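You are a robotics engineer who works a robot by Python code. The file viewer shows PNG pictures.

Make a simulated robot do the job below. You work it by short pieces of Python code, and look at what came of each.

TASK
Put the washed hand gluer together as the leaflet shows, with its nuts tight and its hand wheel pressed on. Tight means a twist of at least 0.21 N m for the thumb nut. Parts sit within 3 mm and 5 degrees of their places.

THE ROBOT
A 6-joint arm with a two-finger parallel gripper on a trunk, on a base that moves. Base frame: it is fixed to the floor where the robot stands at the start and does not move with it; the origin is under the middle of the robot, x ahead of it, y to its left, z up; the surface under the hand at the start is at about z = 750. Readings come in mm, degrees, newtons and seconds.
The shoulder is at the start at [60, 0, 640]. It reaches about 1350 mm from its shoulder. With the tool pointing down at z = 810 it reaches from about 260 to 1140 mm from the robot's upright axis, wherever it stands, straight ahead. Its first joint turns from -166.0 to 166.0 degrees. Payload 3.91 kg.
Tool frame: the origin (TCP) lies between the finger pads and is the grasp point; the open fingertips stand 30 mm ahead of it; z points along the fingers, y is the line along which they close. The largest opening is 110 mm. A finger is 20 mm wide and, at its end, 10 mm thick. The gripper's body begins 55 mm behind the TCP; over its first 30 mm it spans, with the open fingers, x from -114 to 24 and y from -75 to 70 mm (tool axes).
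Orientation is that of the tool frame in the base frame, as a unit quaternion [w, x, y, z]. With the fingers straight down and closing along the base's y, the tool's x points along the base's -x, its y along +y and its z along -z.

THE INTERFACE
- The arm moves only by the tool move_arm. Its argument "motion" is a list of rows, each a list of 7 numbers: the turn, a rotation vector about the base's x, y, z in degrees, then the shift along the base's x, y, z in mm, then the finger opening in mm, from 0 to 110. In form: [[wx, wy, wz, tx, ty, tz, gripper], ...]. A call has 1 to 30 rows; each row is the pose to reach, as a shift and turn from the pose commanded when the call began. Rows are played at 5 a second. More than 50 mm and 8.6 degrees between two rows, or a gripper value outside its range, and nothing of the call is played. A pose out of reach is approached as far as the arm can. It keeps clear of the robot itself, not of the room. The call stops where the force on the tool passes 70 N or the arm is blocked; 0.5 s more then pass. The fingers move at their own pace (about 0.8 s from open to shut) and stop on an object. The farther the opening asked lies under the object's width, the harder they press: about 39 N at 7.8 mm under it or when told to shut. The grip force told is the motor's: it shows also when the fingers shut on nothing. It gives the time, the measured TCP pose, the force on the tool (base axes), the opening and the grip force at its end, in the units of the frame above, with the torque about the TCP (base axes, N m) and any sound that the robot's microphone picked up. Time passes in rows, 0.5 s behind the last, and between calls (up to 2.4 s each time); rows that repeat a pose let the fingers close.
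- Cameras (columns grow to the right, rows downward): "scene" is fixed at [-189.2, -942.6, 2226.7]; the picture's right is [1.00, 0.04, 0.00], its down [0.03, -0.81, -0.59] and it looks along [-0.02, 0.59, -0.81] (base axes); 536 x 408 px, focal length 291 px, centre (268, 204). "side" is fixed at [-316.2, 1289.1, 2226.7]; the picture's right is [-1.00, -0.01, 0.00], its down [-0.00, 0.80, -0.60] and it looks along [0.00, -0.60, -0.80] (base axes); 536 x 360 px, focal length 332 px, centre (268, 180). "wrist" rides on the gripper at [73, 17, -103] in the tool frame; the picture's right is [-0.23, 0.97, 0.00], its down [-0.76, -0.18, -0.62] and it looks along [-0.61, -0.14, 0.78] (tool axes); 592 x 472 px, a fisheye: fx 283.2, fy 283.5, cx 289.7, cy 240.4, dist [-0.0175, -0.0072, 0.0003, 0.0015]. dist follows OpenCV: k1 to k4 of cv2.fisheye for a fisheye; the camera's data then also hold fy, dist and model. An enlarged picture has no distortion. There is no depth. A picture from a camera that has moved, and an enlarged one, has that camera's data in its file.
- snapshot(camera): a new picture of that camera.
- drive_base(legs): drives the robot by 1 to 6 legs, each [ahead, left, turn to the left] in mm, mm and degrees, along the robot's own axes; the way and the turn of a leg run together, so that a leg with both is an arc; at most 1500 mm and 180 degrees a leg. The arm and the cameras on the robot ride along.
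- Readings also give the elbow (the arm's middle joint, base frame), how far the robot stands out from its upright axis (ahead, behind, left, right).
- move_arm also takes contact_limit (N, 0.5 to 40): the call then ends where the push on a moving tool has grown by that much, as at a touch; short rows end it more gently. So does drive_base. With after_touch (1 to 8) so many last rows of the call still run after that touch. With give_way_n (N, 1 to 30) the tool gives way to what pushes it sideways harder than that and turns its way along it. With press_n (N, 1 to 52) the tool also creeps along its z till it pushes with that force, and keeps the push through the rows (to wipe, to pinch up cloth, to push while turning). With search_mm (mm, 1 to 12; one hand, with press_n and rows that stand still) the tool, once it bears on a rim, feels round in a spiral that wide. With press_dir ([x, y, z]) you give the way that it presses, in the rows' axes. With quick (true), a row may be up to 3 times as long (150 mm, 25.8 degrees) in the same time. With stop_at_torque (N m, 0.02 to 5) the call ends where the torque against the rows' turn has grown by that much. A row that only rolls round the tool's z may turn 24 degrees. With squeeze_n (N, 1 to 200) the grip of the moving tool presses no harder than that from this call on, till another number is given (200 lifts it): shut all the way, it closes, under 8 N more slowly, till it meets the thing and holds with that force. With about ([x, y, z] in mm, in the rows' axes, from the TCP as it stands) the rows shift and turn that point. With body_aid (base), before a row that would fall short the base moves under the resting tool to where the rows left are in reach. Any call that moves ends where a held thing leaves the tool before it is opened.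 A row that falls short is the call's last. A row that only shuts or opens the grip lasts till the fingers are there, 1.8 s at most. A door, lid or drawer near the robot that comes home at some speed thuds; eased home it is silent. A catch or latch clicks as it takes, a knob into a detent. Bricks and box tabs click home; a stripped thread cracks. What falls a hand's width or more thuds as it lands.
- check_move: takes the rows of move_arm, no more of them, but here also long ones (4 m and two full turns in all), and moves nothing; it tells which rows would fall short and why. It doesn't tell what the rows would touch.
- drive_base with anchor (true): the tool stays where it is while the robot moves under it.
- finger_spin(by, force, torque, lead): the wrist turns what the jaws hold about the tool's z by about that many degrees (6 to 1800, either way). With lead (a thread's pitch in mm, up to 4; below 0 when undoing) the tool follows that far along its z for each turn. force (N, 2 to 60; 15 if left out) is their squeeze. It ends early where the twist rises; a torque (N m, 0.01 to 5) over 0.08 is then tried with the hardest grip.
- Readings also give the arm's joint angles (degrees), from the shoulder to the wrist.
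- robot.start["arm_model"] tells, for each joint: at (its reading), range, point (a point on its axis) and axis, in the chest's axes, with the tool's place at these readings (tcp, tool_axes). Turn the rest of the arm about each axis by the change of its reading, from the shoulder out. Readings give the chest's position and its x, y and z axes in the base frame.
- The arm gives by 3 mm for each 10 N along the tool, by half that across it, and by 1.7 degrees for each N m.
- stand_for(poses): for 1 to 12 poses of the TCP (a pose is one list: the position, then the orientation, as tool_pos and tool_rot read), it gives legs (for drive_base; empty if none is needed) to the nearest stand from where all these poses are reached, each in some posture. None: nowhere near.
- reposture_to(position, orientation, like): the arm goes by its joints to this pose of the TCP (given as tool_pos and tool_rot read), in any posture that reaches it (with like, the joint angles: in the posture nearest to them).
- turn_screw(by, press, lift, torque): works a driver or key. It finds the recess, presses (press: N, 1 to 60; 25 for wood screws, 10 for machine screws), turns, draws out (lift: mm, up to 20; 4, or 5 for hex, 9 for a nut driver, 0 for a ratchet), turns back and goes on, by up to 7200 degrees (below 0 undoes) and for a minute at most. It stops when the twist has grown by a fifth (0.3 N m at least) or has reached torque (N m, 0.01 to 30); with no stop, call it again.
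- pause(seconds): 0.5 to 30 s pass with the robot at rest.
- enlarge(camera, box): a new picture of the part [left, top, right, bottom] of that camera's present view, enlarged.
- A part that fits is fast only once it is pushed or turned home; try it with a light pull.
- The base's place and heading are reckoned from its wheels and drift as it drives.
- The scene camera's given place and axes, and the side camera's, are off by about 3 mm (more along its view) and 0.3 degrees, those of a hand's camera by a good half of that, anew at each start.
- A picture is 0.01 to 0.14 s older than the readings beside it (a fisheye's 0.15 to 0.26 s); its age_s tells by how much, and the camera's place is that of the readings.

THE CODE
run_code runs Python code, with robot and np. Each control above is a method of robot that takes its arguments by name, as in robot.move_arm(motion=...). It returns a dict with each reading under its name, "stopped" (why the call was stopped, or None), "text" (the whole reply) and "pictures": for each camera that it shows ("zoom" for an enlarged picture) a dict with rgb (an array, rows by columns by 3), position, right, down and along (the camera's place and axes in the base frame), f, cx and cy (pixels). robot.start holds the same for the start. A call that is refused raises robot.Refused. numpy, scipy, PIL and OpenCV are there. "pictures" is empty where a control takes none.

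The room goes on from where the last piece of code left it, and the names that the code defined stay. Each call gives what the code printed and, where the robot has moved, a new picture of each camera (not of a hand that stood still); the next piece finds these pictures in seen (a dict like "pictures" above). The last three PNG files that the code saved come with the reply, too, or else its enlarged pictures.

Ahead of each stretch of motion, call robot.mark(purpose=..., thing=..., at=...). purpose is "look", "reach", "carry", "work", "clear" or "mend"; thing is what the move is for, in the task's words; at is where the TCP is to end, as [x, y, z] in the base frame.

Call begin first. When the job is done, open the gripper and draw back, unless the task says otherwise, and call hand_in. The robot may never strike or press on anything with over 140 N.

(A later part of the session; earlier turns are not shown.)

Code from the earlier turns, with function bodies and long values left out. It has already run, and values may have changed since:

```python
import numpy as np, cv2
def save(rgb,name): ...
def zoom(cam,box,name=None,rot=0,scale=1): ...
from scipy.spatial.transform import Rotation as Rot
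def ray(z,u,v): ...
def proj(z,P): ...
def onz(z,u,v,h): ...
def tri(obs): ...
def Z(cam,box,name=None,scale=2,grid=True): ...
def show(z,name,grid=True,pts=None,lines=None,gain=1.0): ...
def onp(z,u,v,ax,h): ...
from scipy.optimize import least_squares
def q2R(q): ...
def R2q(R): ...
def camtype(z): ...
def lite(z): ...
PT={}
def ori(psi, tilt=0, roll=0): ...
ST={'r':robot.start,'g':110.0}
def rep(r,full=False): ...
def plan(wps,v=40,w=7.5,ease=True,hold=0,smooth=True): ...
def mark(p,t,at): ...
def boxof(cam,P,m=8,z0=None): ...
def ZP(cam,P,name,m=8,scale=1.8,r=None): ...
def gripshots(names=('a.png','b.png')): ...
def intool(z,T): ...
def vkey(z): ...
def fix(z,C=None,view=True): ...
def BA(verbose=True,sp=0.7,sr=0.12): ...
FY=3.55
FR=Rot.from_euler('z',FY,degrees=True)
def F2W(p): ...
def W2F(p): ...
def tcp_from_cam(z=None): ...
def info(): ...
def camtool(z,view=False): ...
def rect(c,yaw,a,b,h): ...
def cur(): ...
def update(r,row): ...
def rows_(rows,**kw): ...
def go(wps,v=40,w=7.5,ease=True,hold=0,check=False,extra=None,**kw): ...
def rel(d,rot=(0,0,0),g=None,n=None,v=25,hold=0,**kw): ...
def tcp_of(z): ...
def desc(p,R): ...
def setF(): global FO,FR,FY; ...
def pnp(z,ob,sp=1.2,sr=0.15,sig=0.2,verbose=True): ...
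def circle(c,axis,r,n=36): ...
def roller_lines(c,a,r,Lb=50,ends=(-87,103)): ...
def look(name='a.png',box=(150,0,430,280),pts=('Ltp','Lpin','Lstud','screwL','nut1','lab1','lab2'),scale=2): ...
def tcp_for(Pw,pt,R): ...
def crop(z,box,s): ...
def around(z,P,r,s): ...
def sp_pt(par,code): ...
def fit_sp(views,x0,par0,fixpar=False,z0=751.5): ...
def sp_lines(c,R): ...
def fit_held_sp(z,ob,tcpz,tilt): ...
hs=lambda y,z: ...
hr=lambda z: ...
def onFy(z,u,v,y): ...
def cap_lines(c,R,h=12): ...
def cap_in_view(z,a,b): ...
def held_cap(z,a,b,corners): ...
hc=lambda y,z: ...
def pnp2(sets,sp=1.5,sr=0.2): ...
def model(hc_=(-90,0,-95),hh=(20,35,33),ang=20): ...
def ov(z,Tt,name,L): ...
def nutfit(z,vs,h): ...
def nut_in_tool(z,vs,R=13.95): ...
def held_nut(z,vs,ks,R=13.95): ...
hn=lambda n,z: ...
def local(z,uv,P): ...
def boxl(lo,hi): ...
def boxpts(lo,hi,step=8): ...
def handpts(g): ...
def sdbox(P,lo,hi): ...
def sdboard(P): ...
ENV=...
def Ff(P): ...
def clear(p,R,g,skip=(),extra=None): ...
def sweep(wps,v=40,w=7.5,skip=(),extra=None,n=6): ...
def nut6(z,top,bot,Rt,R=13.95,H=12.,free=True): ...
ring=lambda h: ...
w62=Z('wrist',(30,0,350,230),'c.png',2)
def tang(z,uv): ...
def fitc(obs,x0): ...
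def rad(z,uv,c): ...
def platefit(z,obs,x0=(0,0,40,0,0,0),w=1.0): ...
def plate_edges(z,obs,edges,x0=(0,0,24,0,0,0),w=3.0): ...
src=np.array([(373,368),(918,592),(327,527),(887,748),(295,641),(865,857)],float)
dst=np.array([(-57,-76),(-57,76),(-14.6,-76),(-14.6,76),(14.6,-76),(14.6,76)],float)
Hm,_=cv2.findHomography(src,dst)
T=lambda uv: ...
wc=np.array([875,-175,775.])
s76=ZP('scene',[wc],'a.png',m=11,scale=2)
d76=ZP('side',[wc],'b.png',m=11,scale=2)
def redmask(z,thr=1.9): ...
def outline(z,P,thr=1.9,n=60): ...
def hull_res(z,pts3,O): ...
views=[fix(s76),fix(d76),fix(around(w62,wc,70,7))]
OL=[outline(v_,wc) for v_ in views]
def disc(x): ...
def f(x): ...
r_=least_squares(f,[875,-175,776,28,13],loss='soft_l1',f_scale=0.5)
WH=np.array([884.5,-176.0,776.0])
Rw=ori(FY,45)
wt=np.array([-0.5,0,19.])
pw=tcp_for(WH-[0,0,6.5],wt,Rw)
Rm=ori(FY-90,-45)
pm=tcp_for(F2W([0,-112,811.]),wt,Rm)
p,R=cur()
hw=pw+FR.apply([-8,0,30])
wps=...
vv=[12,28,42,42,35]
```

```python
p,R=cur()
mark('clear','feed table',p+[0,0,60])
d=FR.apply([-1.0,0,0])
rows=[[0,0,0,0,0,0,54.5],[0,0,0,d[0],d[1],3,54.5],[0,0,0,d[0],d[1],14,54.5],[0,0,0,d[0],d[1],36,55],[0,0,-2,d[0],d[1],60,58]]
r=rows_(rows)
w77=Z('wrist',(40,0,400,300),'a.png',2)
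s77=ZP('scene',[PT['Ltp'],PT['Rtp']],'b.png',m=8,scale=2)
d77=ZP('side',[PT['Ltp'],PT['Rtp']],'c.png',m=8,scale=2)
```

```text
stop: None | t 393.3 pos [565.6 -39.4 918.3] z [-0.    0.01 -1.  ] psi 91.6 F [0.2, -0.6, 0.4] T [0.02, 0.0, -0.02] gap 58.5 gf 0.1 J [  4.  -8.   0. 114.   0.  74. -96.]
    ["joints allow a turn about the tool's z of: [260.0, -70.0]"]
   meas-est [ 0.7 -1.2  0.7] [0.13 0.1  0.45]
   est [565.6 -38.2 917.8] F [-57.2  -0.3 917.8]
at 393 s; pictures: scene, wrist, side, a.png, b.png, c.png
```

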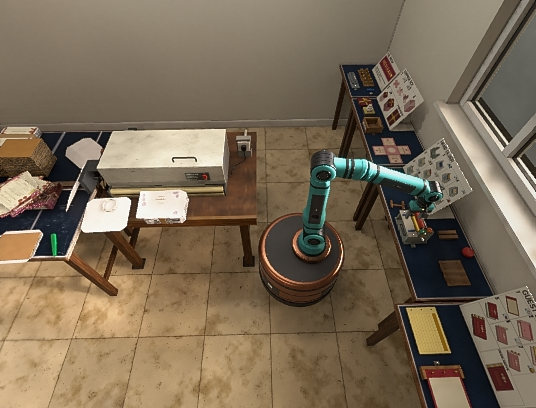

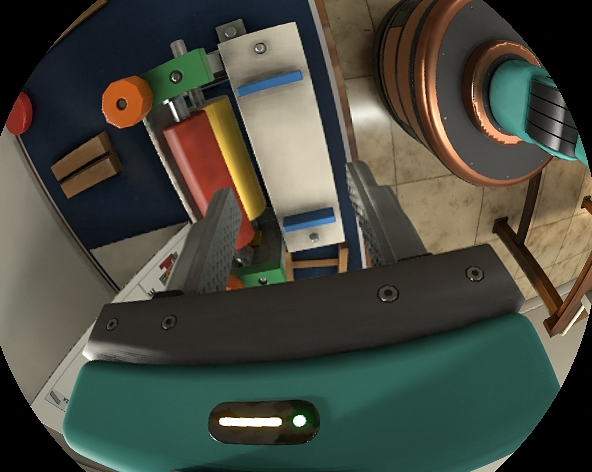

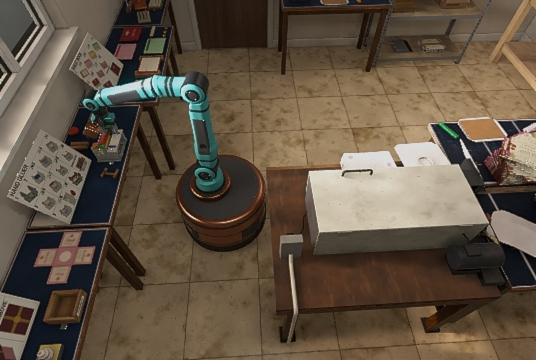

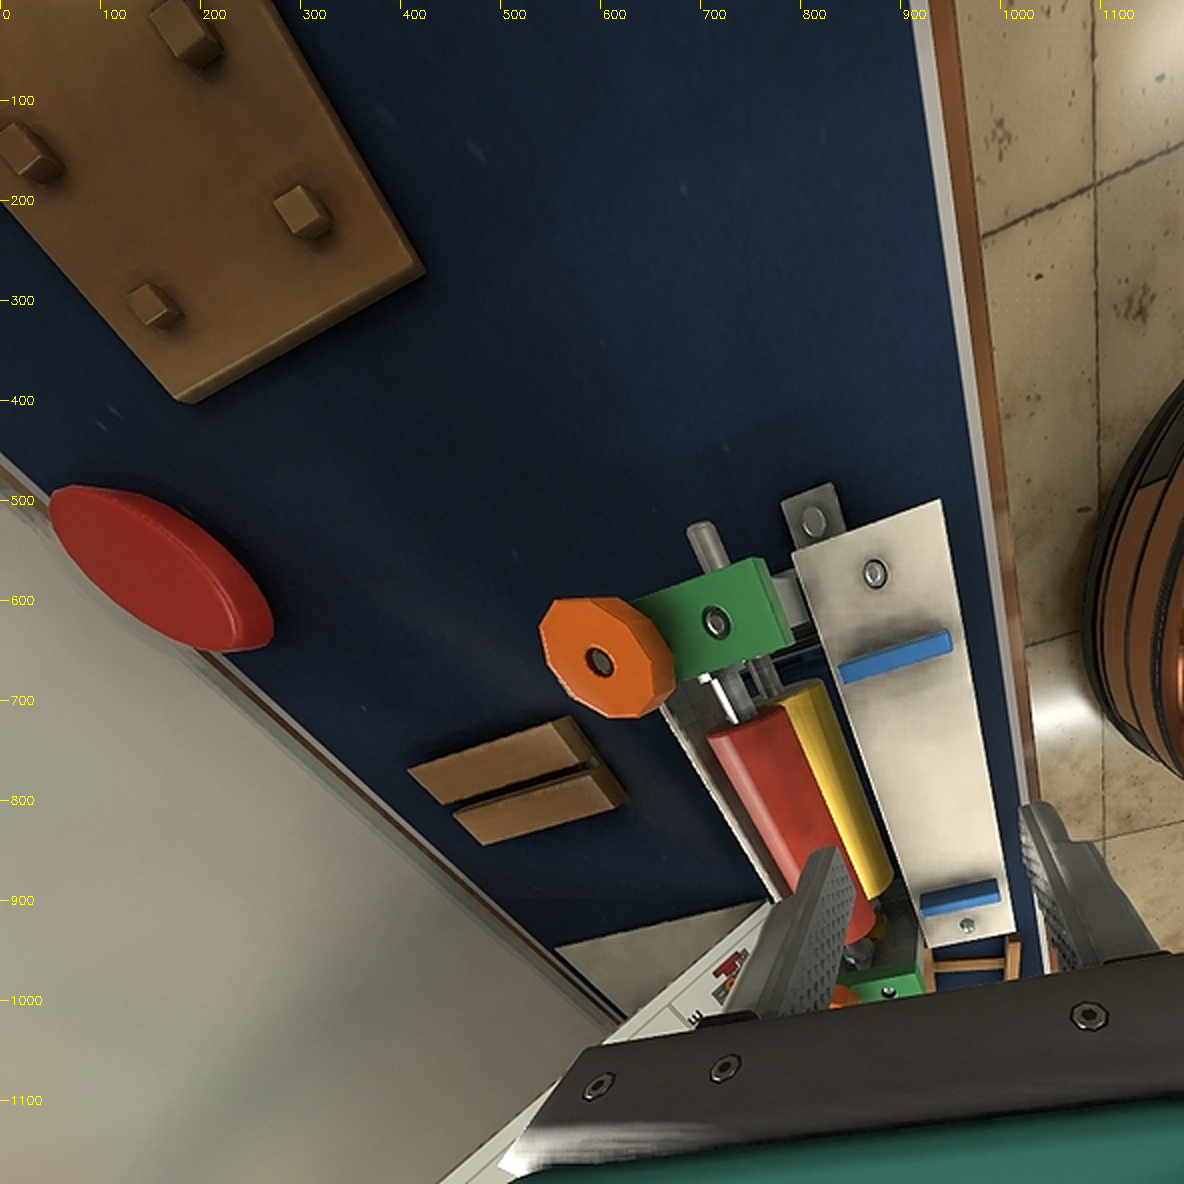

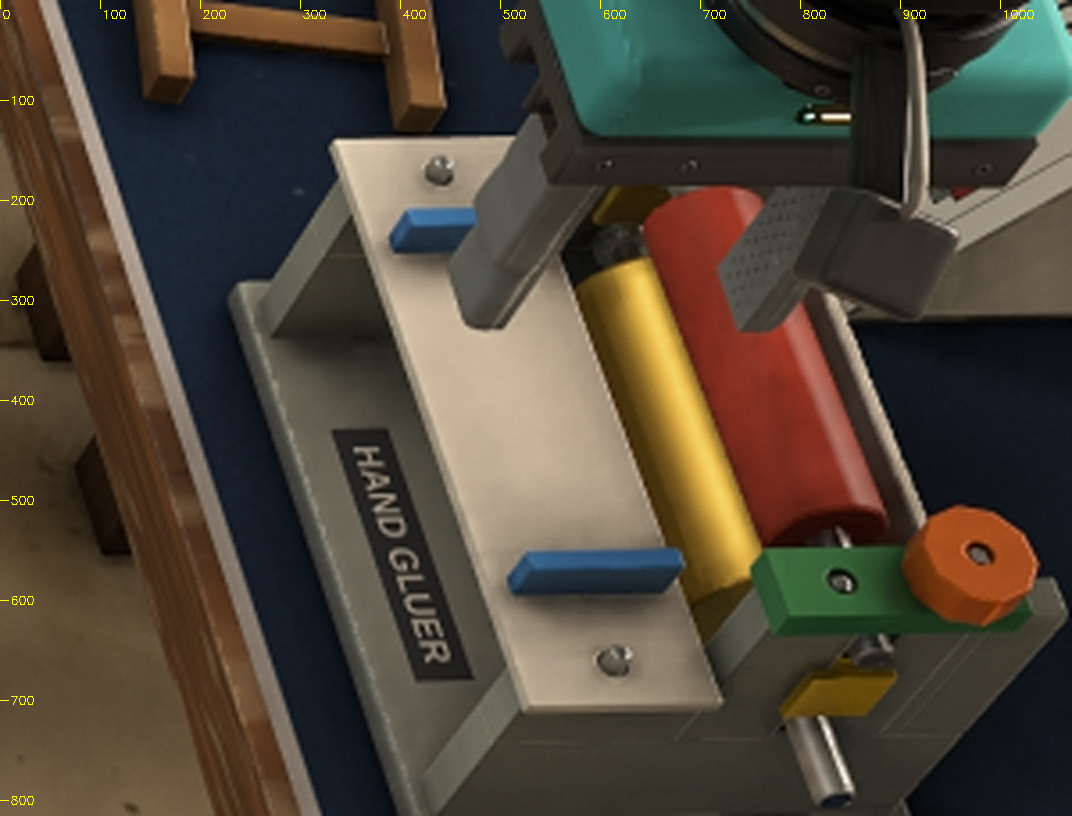

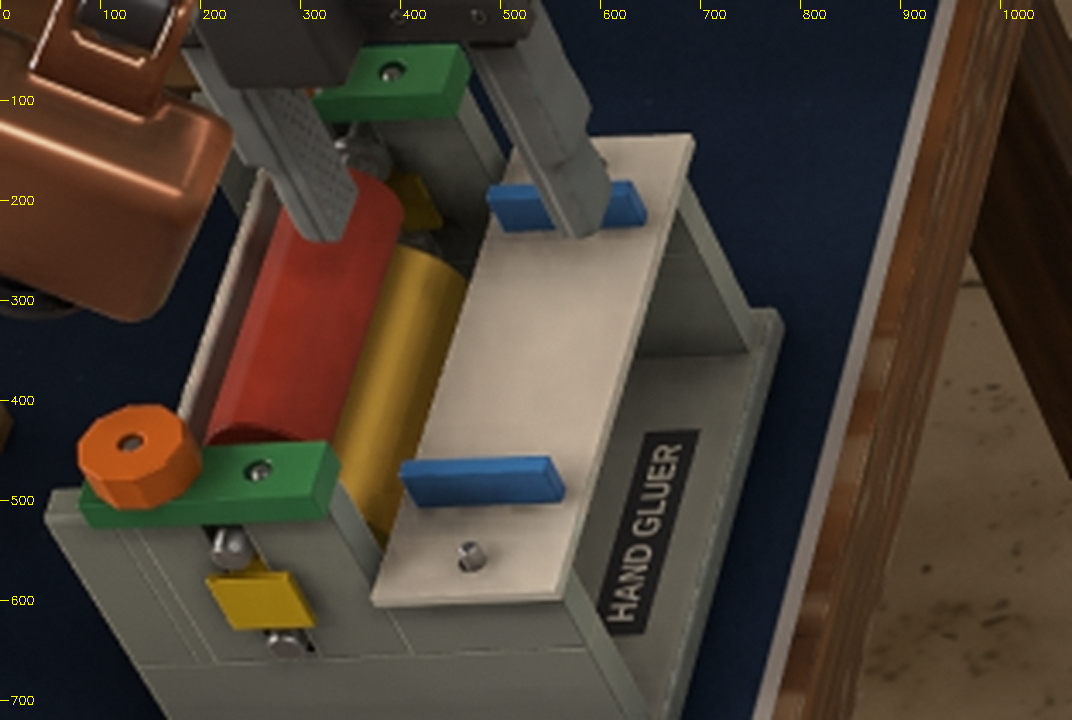

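```python
AX=F2W([0,-100,811.])
s78=ZP('scene',[AX,PT['Rpin'],PT['Rtp'],PT['screwR']],'a.png',m=3,scale=2)
w78=Z('wrist',(100,10,280,130),'b.png',2)
p,R=cur()
wps=[(F2W([-25,-28,938]),ori(75,0),62),(F2W([45,-88,942]),ori(45,8),68),(F2W([160,-140,895]),ori(15,32),72),(hw,Rw,72)]
vv=[35,42,42,35]
sweep(wps,v=vv,n=6)
mark('reach','hand wheel',pw)
r=go(wps,v=vv)
info()
w79=Z('wrist',(190,60,390,260),None,2); show(fix(w79),'c.png',lines=[circle(WH,(0,0,1),28),circle(WH-[0,0,13],(0,0,1),28)],gain=1.5)
```

```text
16 rows; [((18.6, 7), ('finger', 'nutR')), ((27.5, 7), ('finger', 'wallR')), ((29.7, 0), ('finger', 'rollers')), ((33.8, 15), ('finger', 'table')), ((39.1, 13), ('camera', 'nutR')), ((41.8, 14), ('camera', 'wallR'))]
stop: None | t 397.8 pos [ 862.8 -176.7  810.6] z [ 0.7   0.04 -0.71] psi 3.7 F [-0.7, -0.1, -0.7] T [-0.01, 0.01, 0.01] gap 72.5 gf 0.0 J [ 16.  14.   0. 107.  43.  20. -55.]
    ["joints allow a turn about the tool's z of: [230.0, -120.0]"]
   meas-est [ 0.6  0.3 -1.6] [-0.16  0.12  0.14]
   est [ 863.  -177.2  812.1] F [ 231.  -157.5  812.1]
cam-derived tcp [ 864.  -177.3  811.4] F-frame [ 232.  -157.7  811.4] z [40.39  2.51] psi 3.71
at 398 s; pictures: scene, wrist, side, a.png, b.png, c.png
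```

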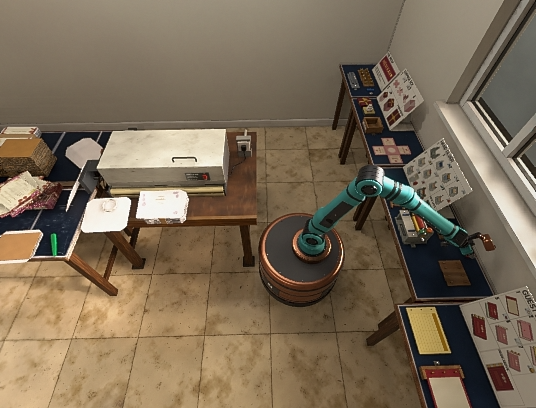

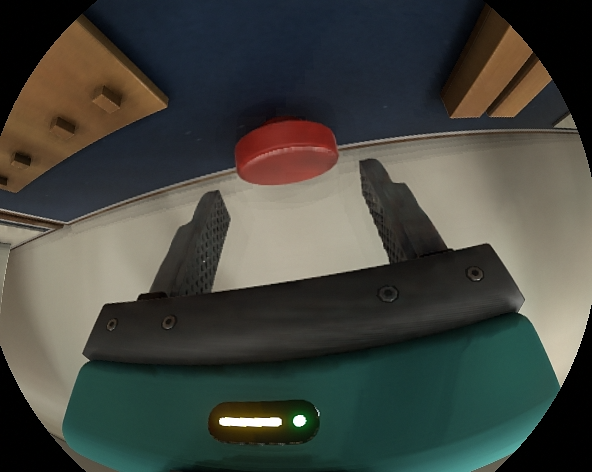

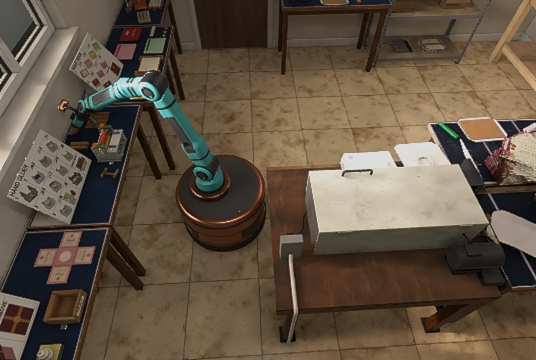

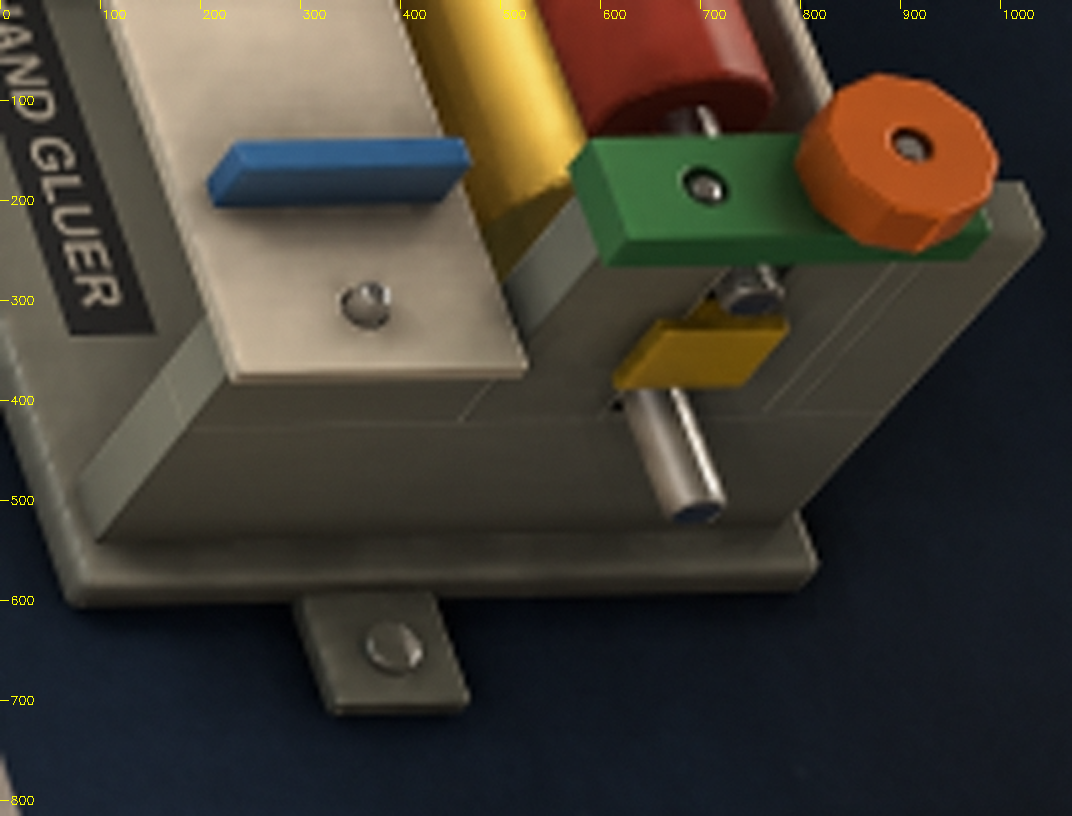

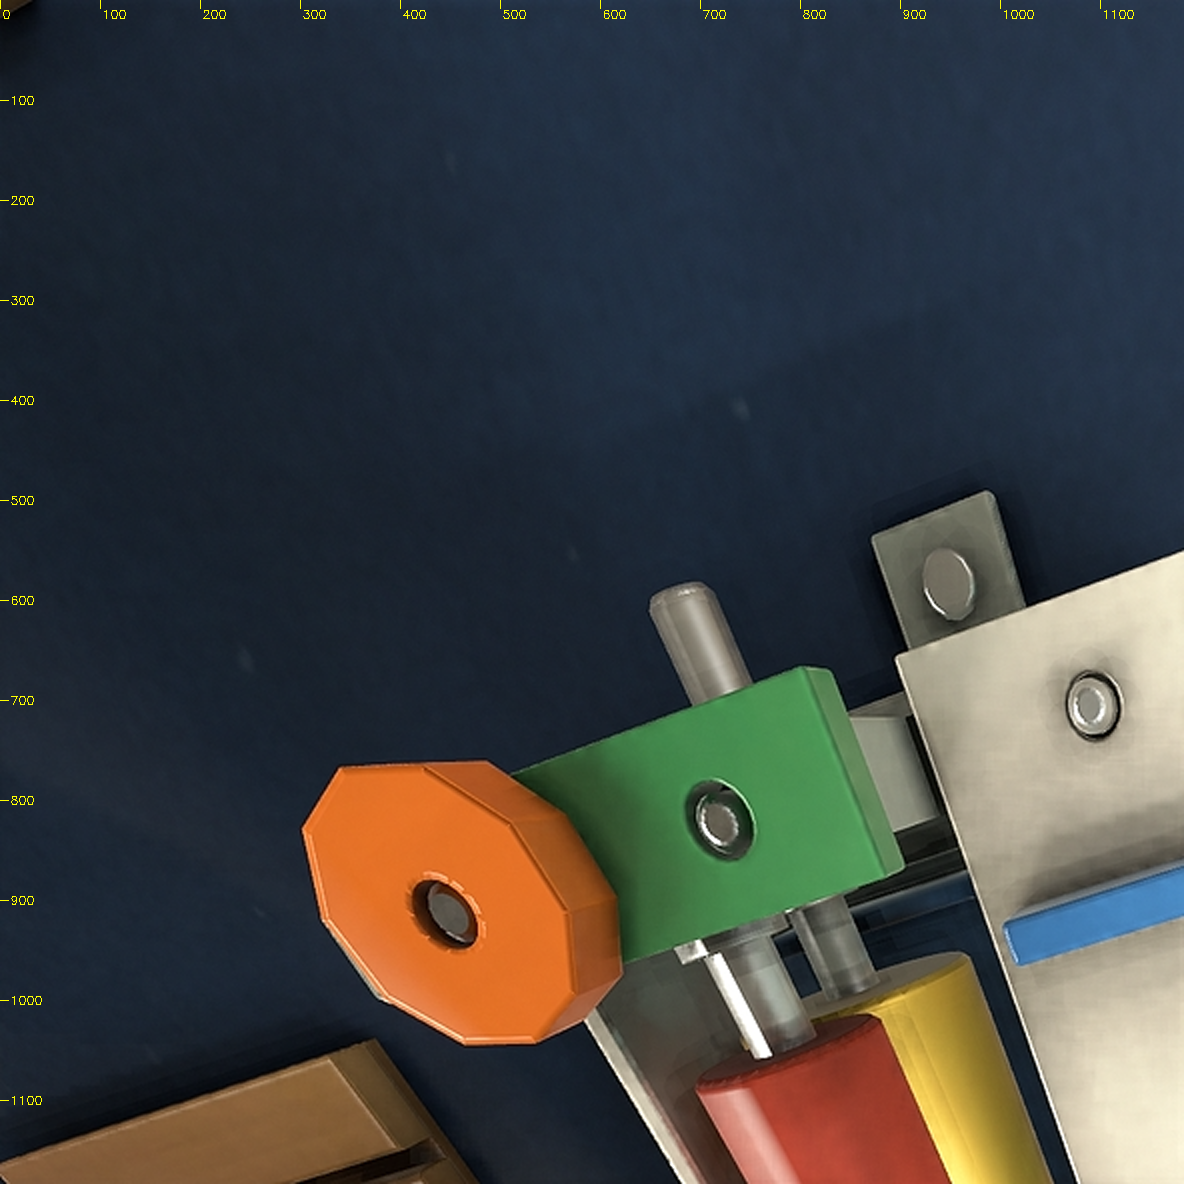

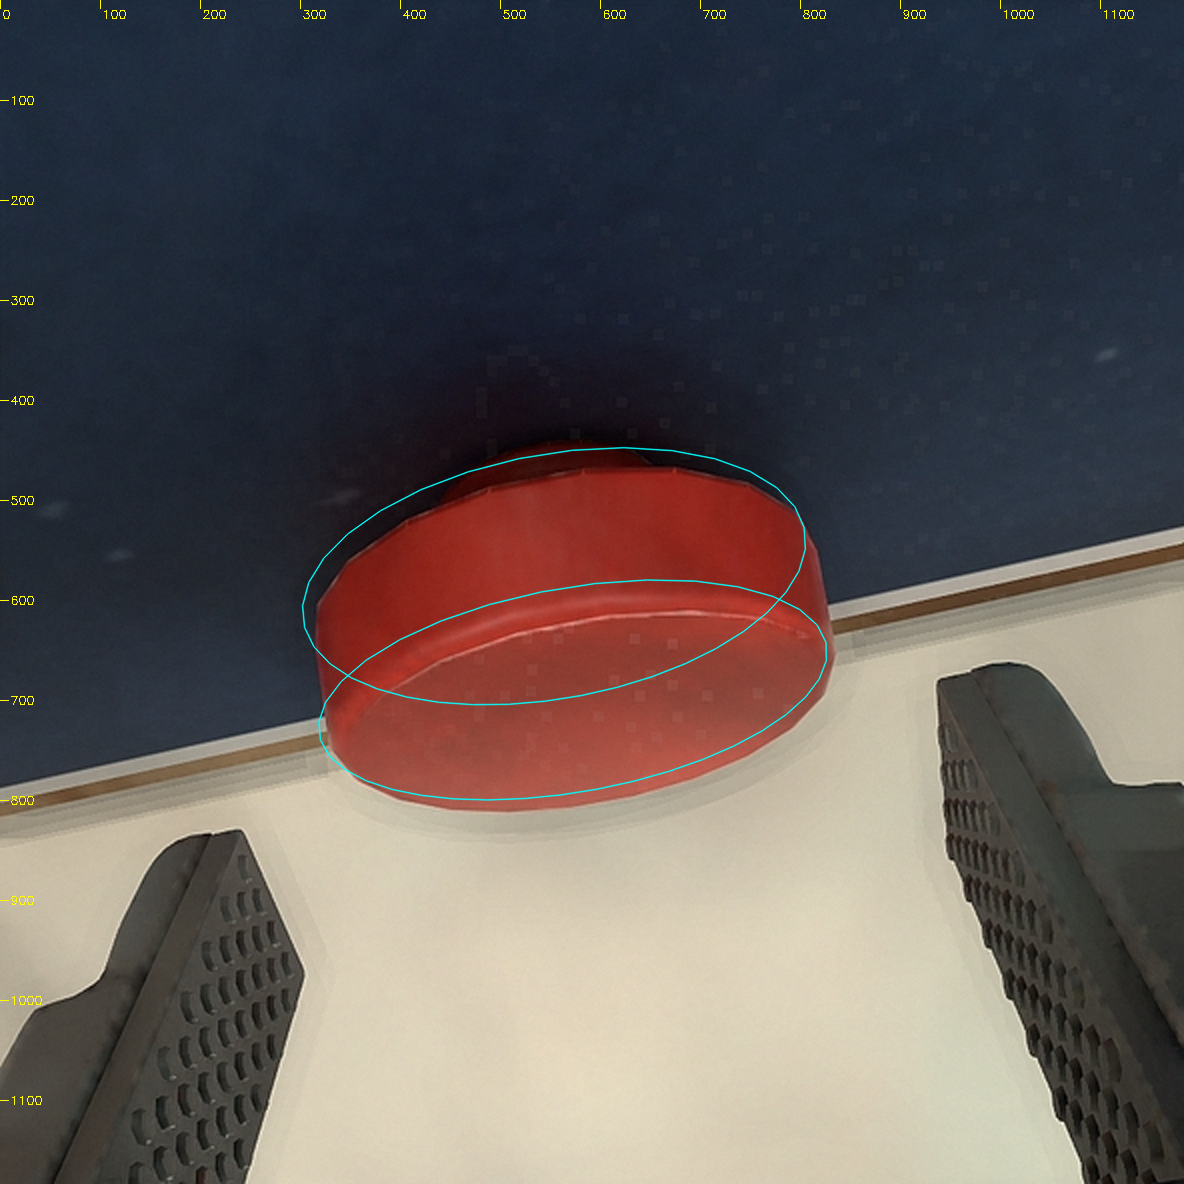

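```python
def wheelpts(c,Rw_,R=28.,hub=False):
    rings=[(R,-13),(R,-2.2),(R-0.6,-0.7),(R-2.2,0)]
    t=np.linspace(0,2*np.pi,72,endpoint=False)
    return np.concatenate([c+Rw_.apply(np.stack([r*np.cos(t),r*np.sin(t),np.full(72,h)],1)) for r,h in rings])
p,R=cur(); C=camtool(w79)
c0=R.inv().apply(WH-p)
a=cv2.GaussianBlur(w79['rgb'].astype(float),(0,0),1.0); m=((a[...,0]>1.6*a[...,1])&(a[...,0]>48)).astype(np.uint8)
cs,_=cv2.findContours(m,cv2.RETR_EXTERNAL,cv2.CHAIN_APPROX_NONE); O=max(cs,key=cv2.contourArea)[:,0,:].astype(float)[::12]
def f(x): return np.concatenate([hull_res(C,wheelpts(x[:3],R.inv()*Rot.from_rotvec(np.radians([x[3],x[4],0]))),O),x[3:5]*3])
r_=least_squares(f,[*c0,0,0],loss='soft_l1'); cw=r_.x[:3]; print(r_.x.round(2),np.abs(r_.fun).mean(),'rel F',FR.inv().apply(R.apply(cw)).round(1),'world',(p+R.apply(cw)).round(1))
show(C,'c.png',lines=[wheelpts(cw,R.inv())[i*72:(i+1)*72] for i in (0,3)]+[cw+R.inv().apply(circle([0,0,-26],(0,0,1),13))],gain=1.5)
pp,RR=pnp2([(w78,{'Rpin':(717,822),'Rstud':(450,912),'Rtp':(1089,706),'screwR':(949,584)},0.2)],sp=2,sr=0.25)
sl=local(s78,(704,187),PT['Rpin'])
print([ (n,np.round(proj(sl,PT[n]))) for n in ('Rstud','Rtp','screwR')])
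P_,res=tri([(sl,698,513),(fix(w78),678,597)]); print(W2F(P_),res)
```

```text
[ 8.53  0.86 39.04  0.17 -0.75] 0.7778546043680512 rel F [ 21.6   0.8 -33.7] world [ 884.4 -175.1  778.4]
res/sig [0.6 0.1 0.3 0.8] corr [ 0.25 -0.59  1.06  0.02 -0.24 -0.32] 
   W [566.6 -38.  916.7] F [-56.2  -0.2 916.7] zF(deg) [0.37 0.13] psiF 88.13
[('Rstud', array([907., 147.])), ('Rtp', array([374., 290.])), ('screwR', array([392., 643.]))]
[   1.47 -104.71  810.45] [0.13 0.13]
at 398 s; pictures: c.png
```

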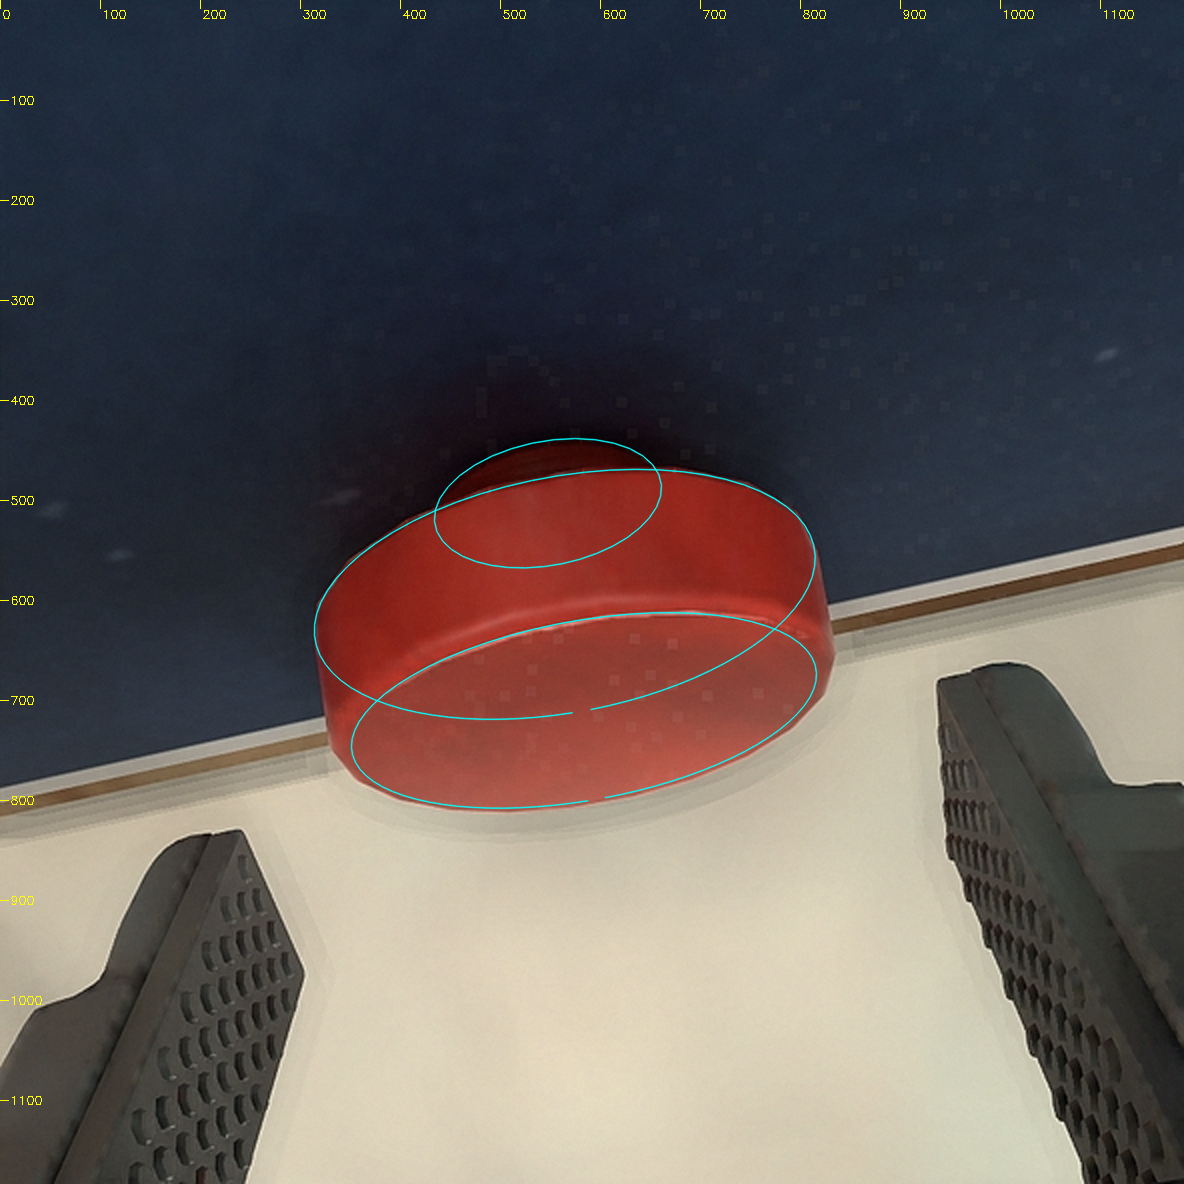

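```python
d=FR.apply([7.4,0.8,-27.6])
rows=[[0,0,0,*(d*np.array([a_,a_,b_])),g] for a_,b_,g in ((0.35,0.25,71),(0.75,0.55,69),(1,0.83,67),(1,1,65),(1,1,61),(1,1,56),(1,1,40),(1,1,40),(1,1,40))]
r=rows_(rows,squeeze_n=200)
w80=Z('wrist',(190,90,390,290),None,2); show(w80,'a.png',gain=1.5)
s80=ZP('scene',[WH],'b.png',m=14,scale=2); d80=ZP('side',[WH],'c.png',m=14,scale=2)
```

```text
stop: None | t 400.9 pos [ 870.4 -175.4  784.1] z [ 0.71  0.05 -0.71] psi 3.6 F [-0.2, -0.3, 1.4] T [0.01, -0.01, -0.04] gap 53.5 gf 39.5 J [ 16.  16.   0. 108.  48.  18. -60.]
    ['mean force: [0.29, -0.07, 0.81]', "joints allow a turn about the tool's z of: [230.0, -110.0]"]
   meas-est [ 0.2  0.1 -0.4] [ 0.14 -0.13  0.09]
   est [ 870.4 -176.   784.4] F [ 238.4 -156.7  784.4]
at 401 s; pictures: scene, wrist, side, a.png, b.png, c.png
```

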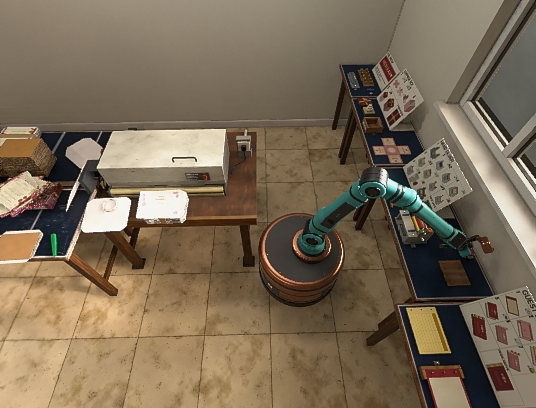

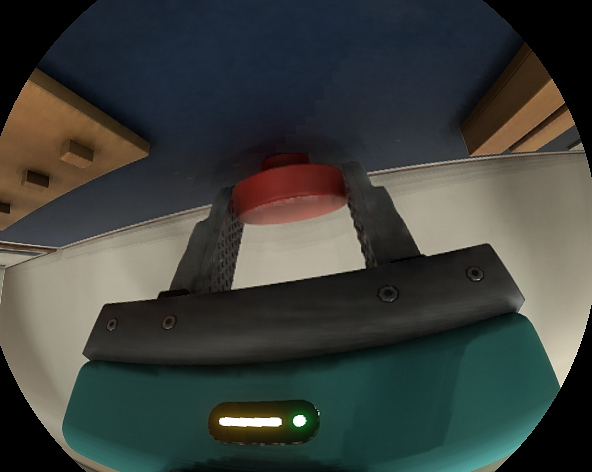

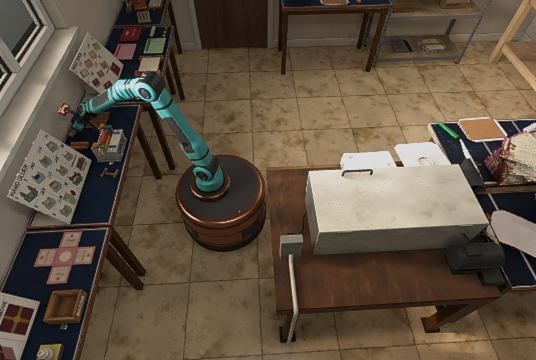

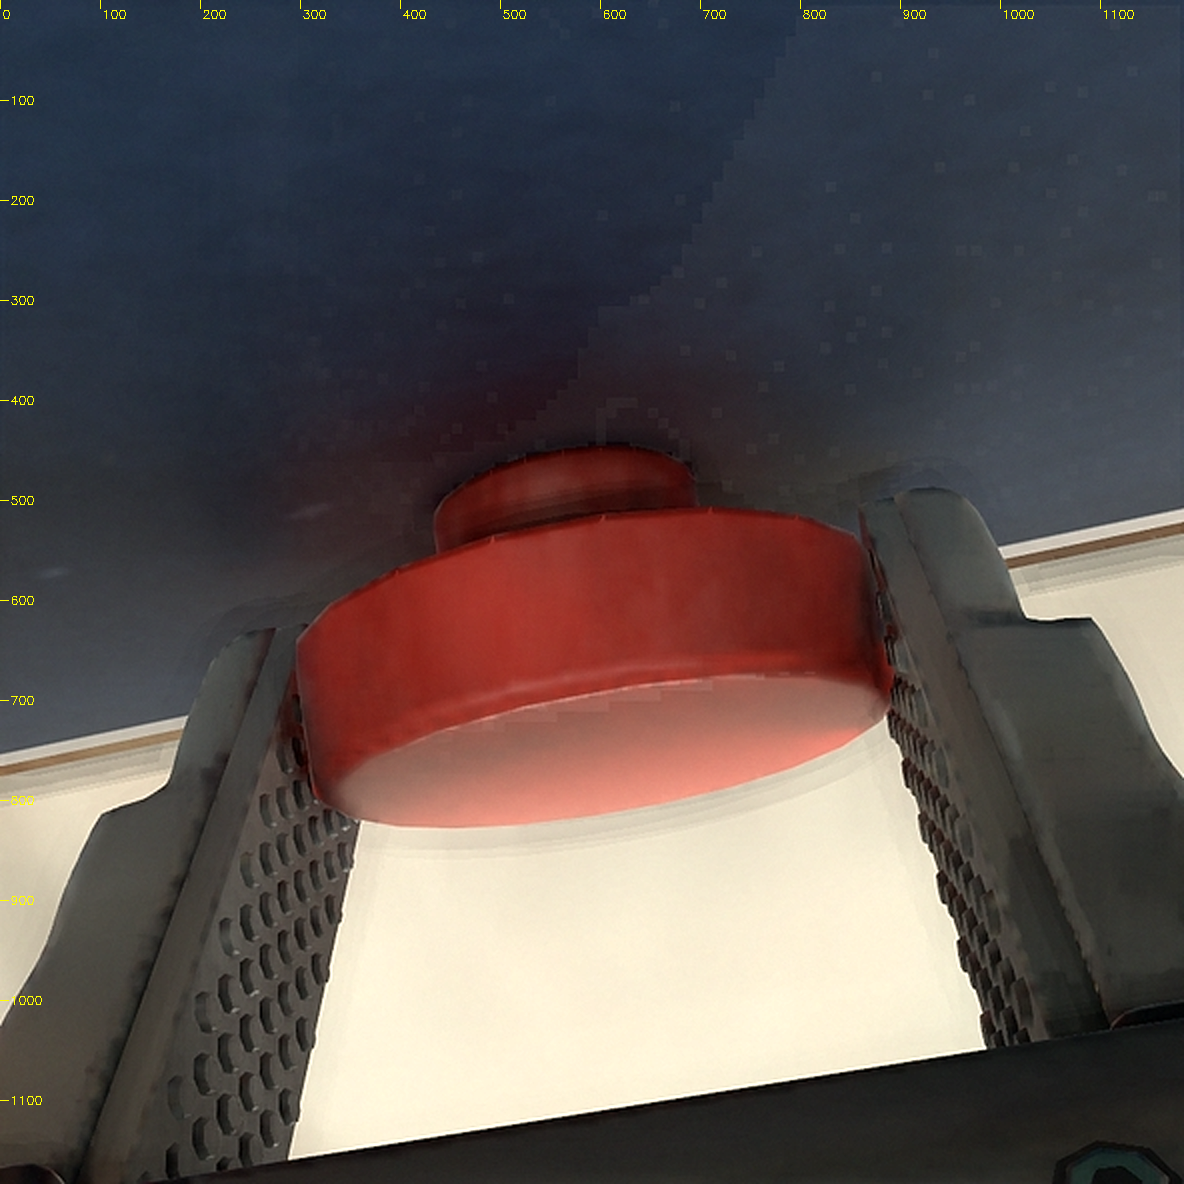

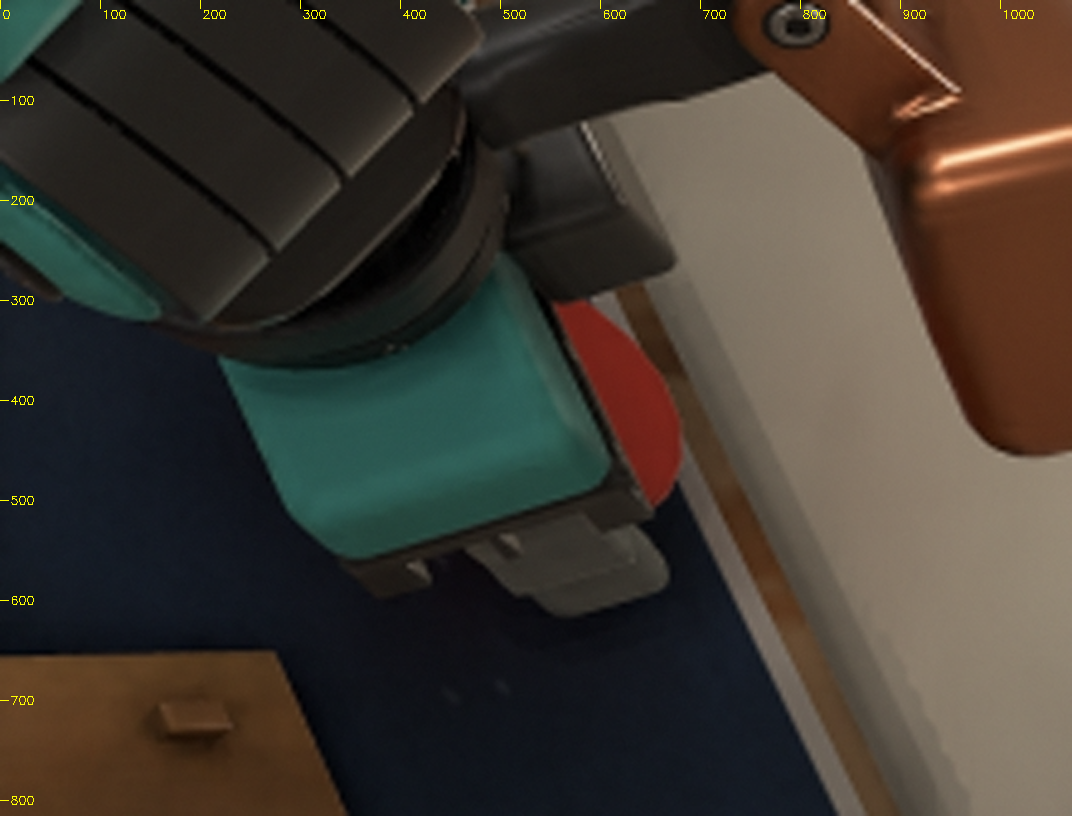

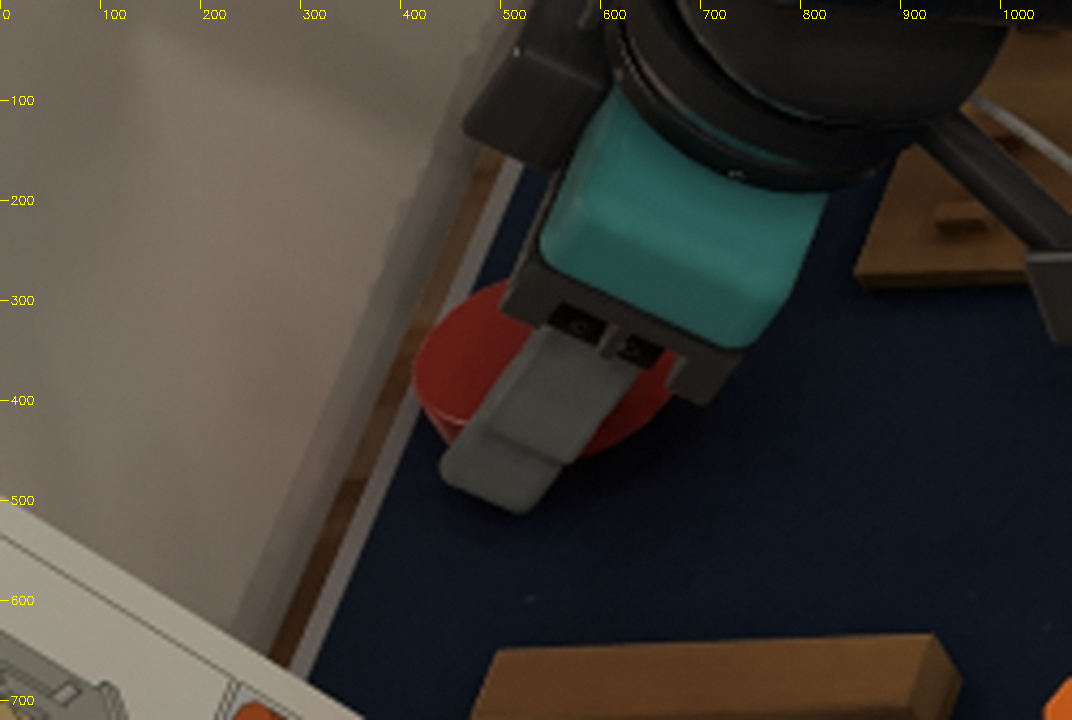

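```python
def hubpts(c,Rw_,r=13.,h0=-13.,h1=-26.):
    t=np.linspace(0,2*np.pi,48,endpoint=False)
    return np.concatenate([c+Rw_.apply(np.stack([rr*np.cos(t),rr*np.sin(t),np.full(48,h)],1)) for rr,h in ((r,h0),(r,h1+1),(r-1,h1))])
p,R=cur(); C=camtool(w80)
Od=np.array([(298,645),(330,604),(398,567),(493,535),(603,513),(709,507),(797,515),(856,534),(302,700),(310,770),(345,818),(400,826),(480,827),(560,820),(640,807),(720,788),(800,760),(860,727),(885,706)],float)
Oh=np.array([(433,520),(445,495),(480,470),(530,453),(600,445),(660,451),(688,465),(696,490),(436,545)],float)
def fw(x,C=C,Od=Od,Oh=Oh,R=R):
    Rq=R.inv()*Rot.from_rotvec(np.radians([x[3],x[4],0])); return np.concatenate([hull_res(C,wheelpts(x[:3],Rq),Od),hull_res(C,hubpts(x[:3],Rq),Oh),x[3:5]*1])
r_=least_squares(fw,[-5,0,14,0,0]); x=r_.x; print(x.round(2),r_.fun.round(1))
cw=x[:3]; Rwt=R.inv()*Rot.from_rotvec(np.radians([x[3],x[4],0])); Rwt0=R.inv()
print('axis in tool',Rwt.apply([0,0,-1]).round(3),Rwt0.apply([0,0,-1]).round(3))
hubt=cw+Rwt0.apply([0,0,-26.]); print('hub end in tool',hubt)
wpts=np.concatenate([wheelpts(cw,Rwt0)[::4],hubpts(cw,Rwt0)[::4]])
AXE=np.array([1.2,-104.7,810.7])
pre=tcp_for(F2W(AXE+[0,-9,0]),hubt,Rm); print(pre,W2F(pre))
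ENV['axle']=((-4,-104.7,806),(6,-82,816))
from scipy.spatial.transform import Slerp
sl_=Slerp([0,1],Rot.concatenate([R,Rm]))
wps=[(p+FR.apply([-10,0,35]),R,None),(F2W([165,-175,875]),sl_(0.25),None),(F2W([70,-185,875]),sl_(0.68),None),(F2W(W2F(pre)+[6,-20,12]),Rm,None),(pre,Rm,None)]
vv=[20,40,40,35,12]
sweep(wps,v=vv,extra=wpts,n=10); go(wps,v=vv,check=True)
```

```text
[-2.8   0.61 12.39 -0.58 -0.13] [-2.9  1.5  1.3  0.5 -0.2 -2.7 -4.4 -2.2 -4.8 -2.3  4.1  1.4  1.2  1.6  1.8  1.6  0.1 -1.8 -2.9  0.5  5.1  4.   2.1 -0.1  2.3  3.6 -0.9 -1.8 -0.6
 -0.1]
axis in tool [ 0.71 -0.01  0.71] [0.71 0.   0.71]
hub end in tool [15.58  0.62 30.78]
[ 632.34 -180.5   821.45] [   0.58 -146.48  821.45]
21 rows; [((10.3, 20), ('held', 'axle')), ((11.6, 0), ('held', 'table')), ((16.1, 0), ('finger', 'table')), ((19.9, 20), ('finger', 'axle')), ((29.2, 20), ('held', 'tab')), ((29.3, 20), ('housing', 'table')), ((29.7, 20), ('held', 'wallR')), ((32.3, 3), ('camera', 'nutR')), ((32.5, 3), ('camera', 'wallR')), ((34.2, 20), ('finger', 'wallR'))]
21 every row is in reach
at 401 s; pictures: scene, wrist, side
```

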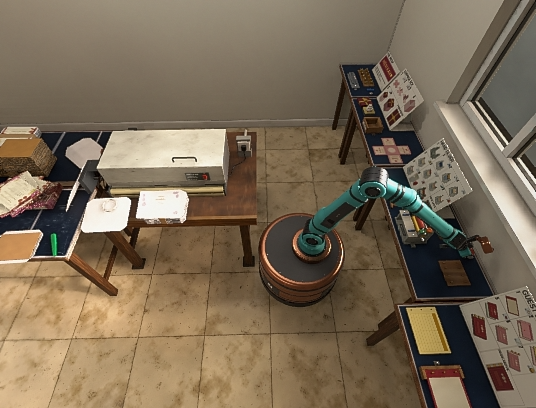

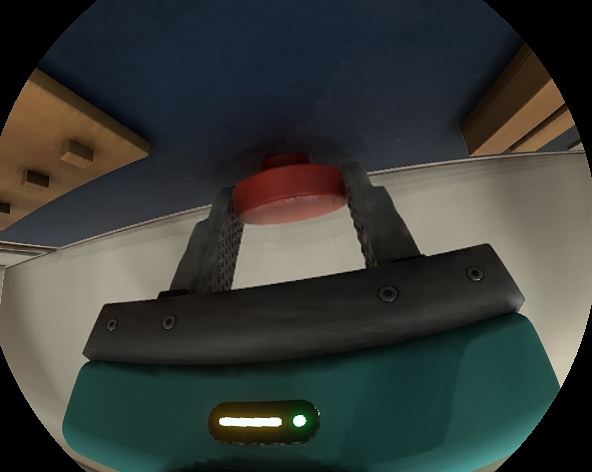

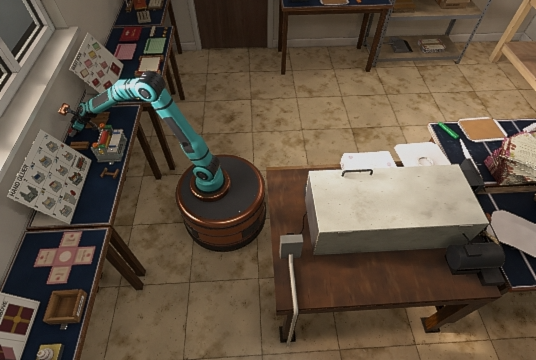

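```python
pre=tcp_for(F2W(AXE+[0,-9,0]),hubt+np.array([-1.0,0,1.0]),Rm)
wps=[(p+FR.apply([-10,0,35]),R,None),(F2W([165,-175,875]),sl_(0.25),None),(F2W([70,-185,875]),sl_(0.68),None),(F2W(W2F(pre)+[6,-20,12]),Rm,None),(pre,Rm,None)]
mark('carry','hand wheel',pre)
r=go(wps,v=vv)
info()
w81=Z('wrist',(170,20,410,260),None,2); show(fix(w81),'a.png',pts=[PT['Rpin'],PT['Rstud'],PT['Rtp'],PT['screwR'],F2W(AXE)])
s81=ZP('scene',[AX,PT['Rpin'],PT['Rtp'],PT['screwR'],F2W([0,-160,811.])],'b.png',m=3,scale=2)
d81=ZP('side',[AX,PT['Rpin'],PT['Rtp'],F2W([0,-160,811.]),F2W([40,-130,811.])],'c.png',m=5,scale=2)
```

```text
stop: None | t 405.7 pos [ 632.6 -178.5  823.1] z [-0.04  0.71 -0.71] psi -86.5 F [0.6, 0.1, -1.0] T [-0.01, 0.0, 0.03] gap 53.5 gf 38.6 J [ 29.  12.   0. 109.  36.  88.  46.]
    ["joints allow a turn about the tool's z of: [120.0, -210.0]"]
   meas-est [-0.4  1.6  0.2] [0.07 0.21 0.06]
   est [ 632.3 -180.2  822.9] F [   0.5 -146.2  822.9]
cam-derived tcp [ 631.4 -179.4  822.9] F-frame [  -0.3 -145.3  822.9] z [-2.82 40.46] psi -86.28
at 406 s; pictures: scene, wrist, side, a.png, b.png, c.png
```

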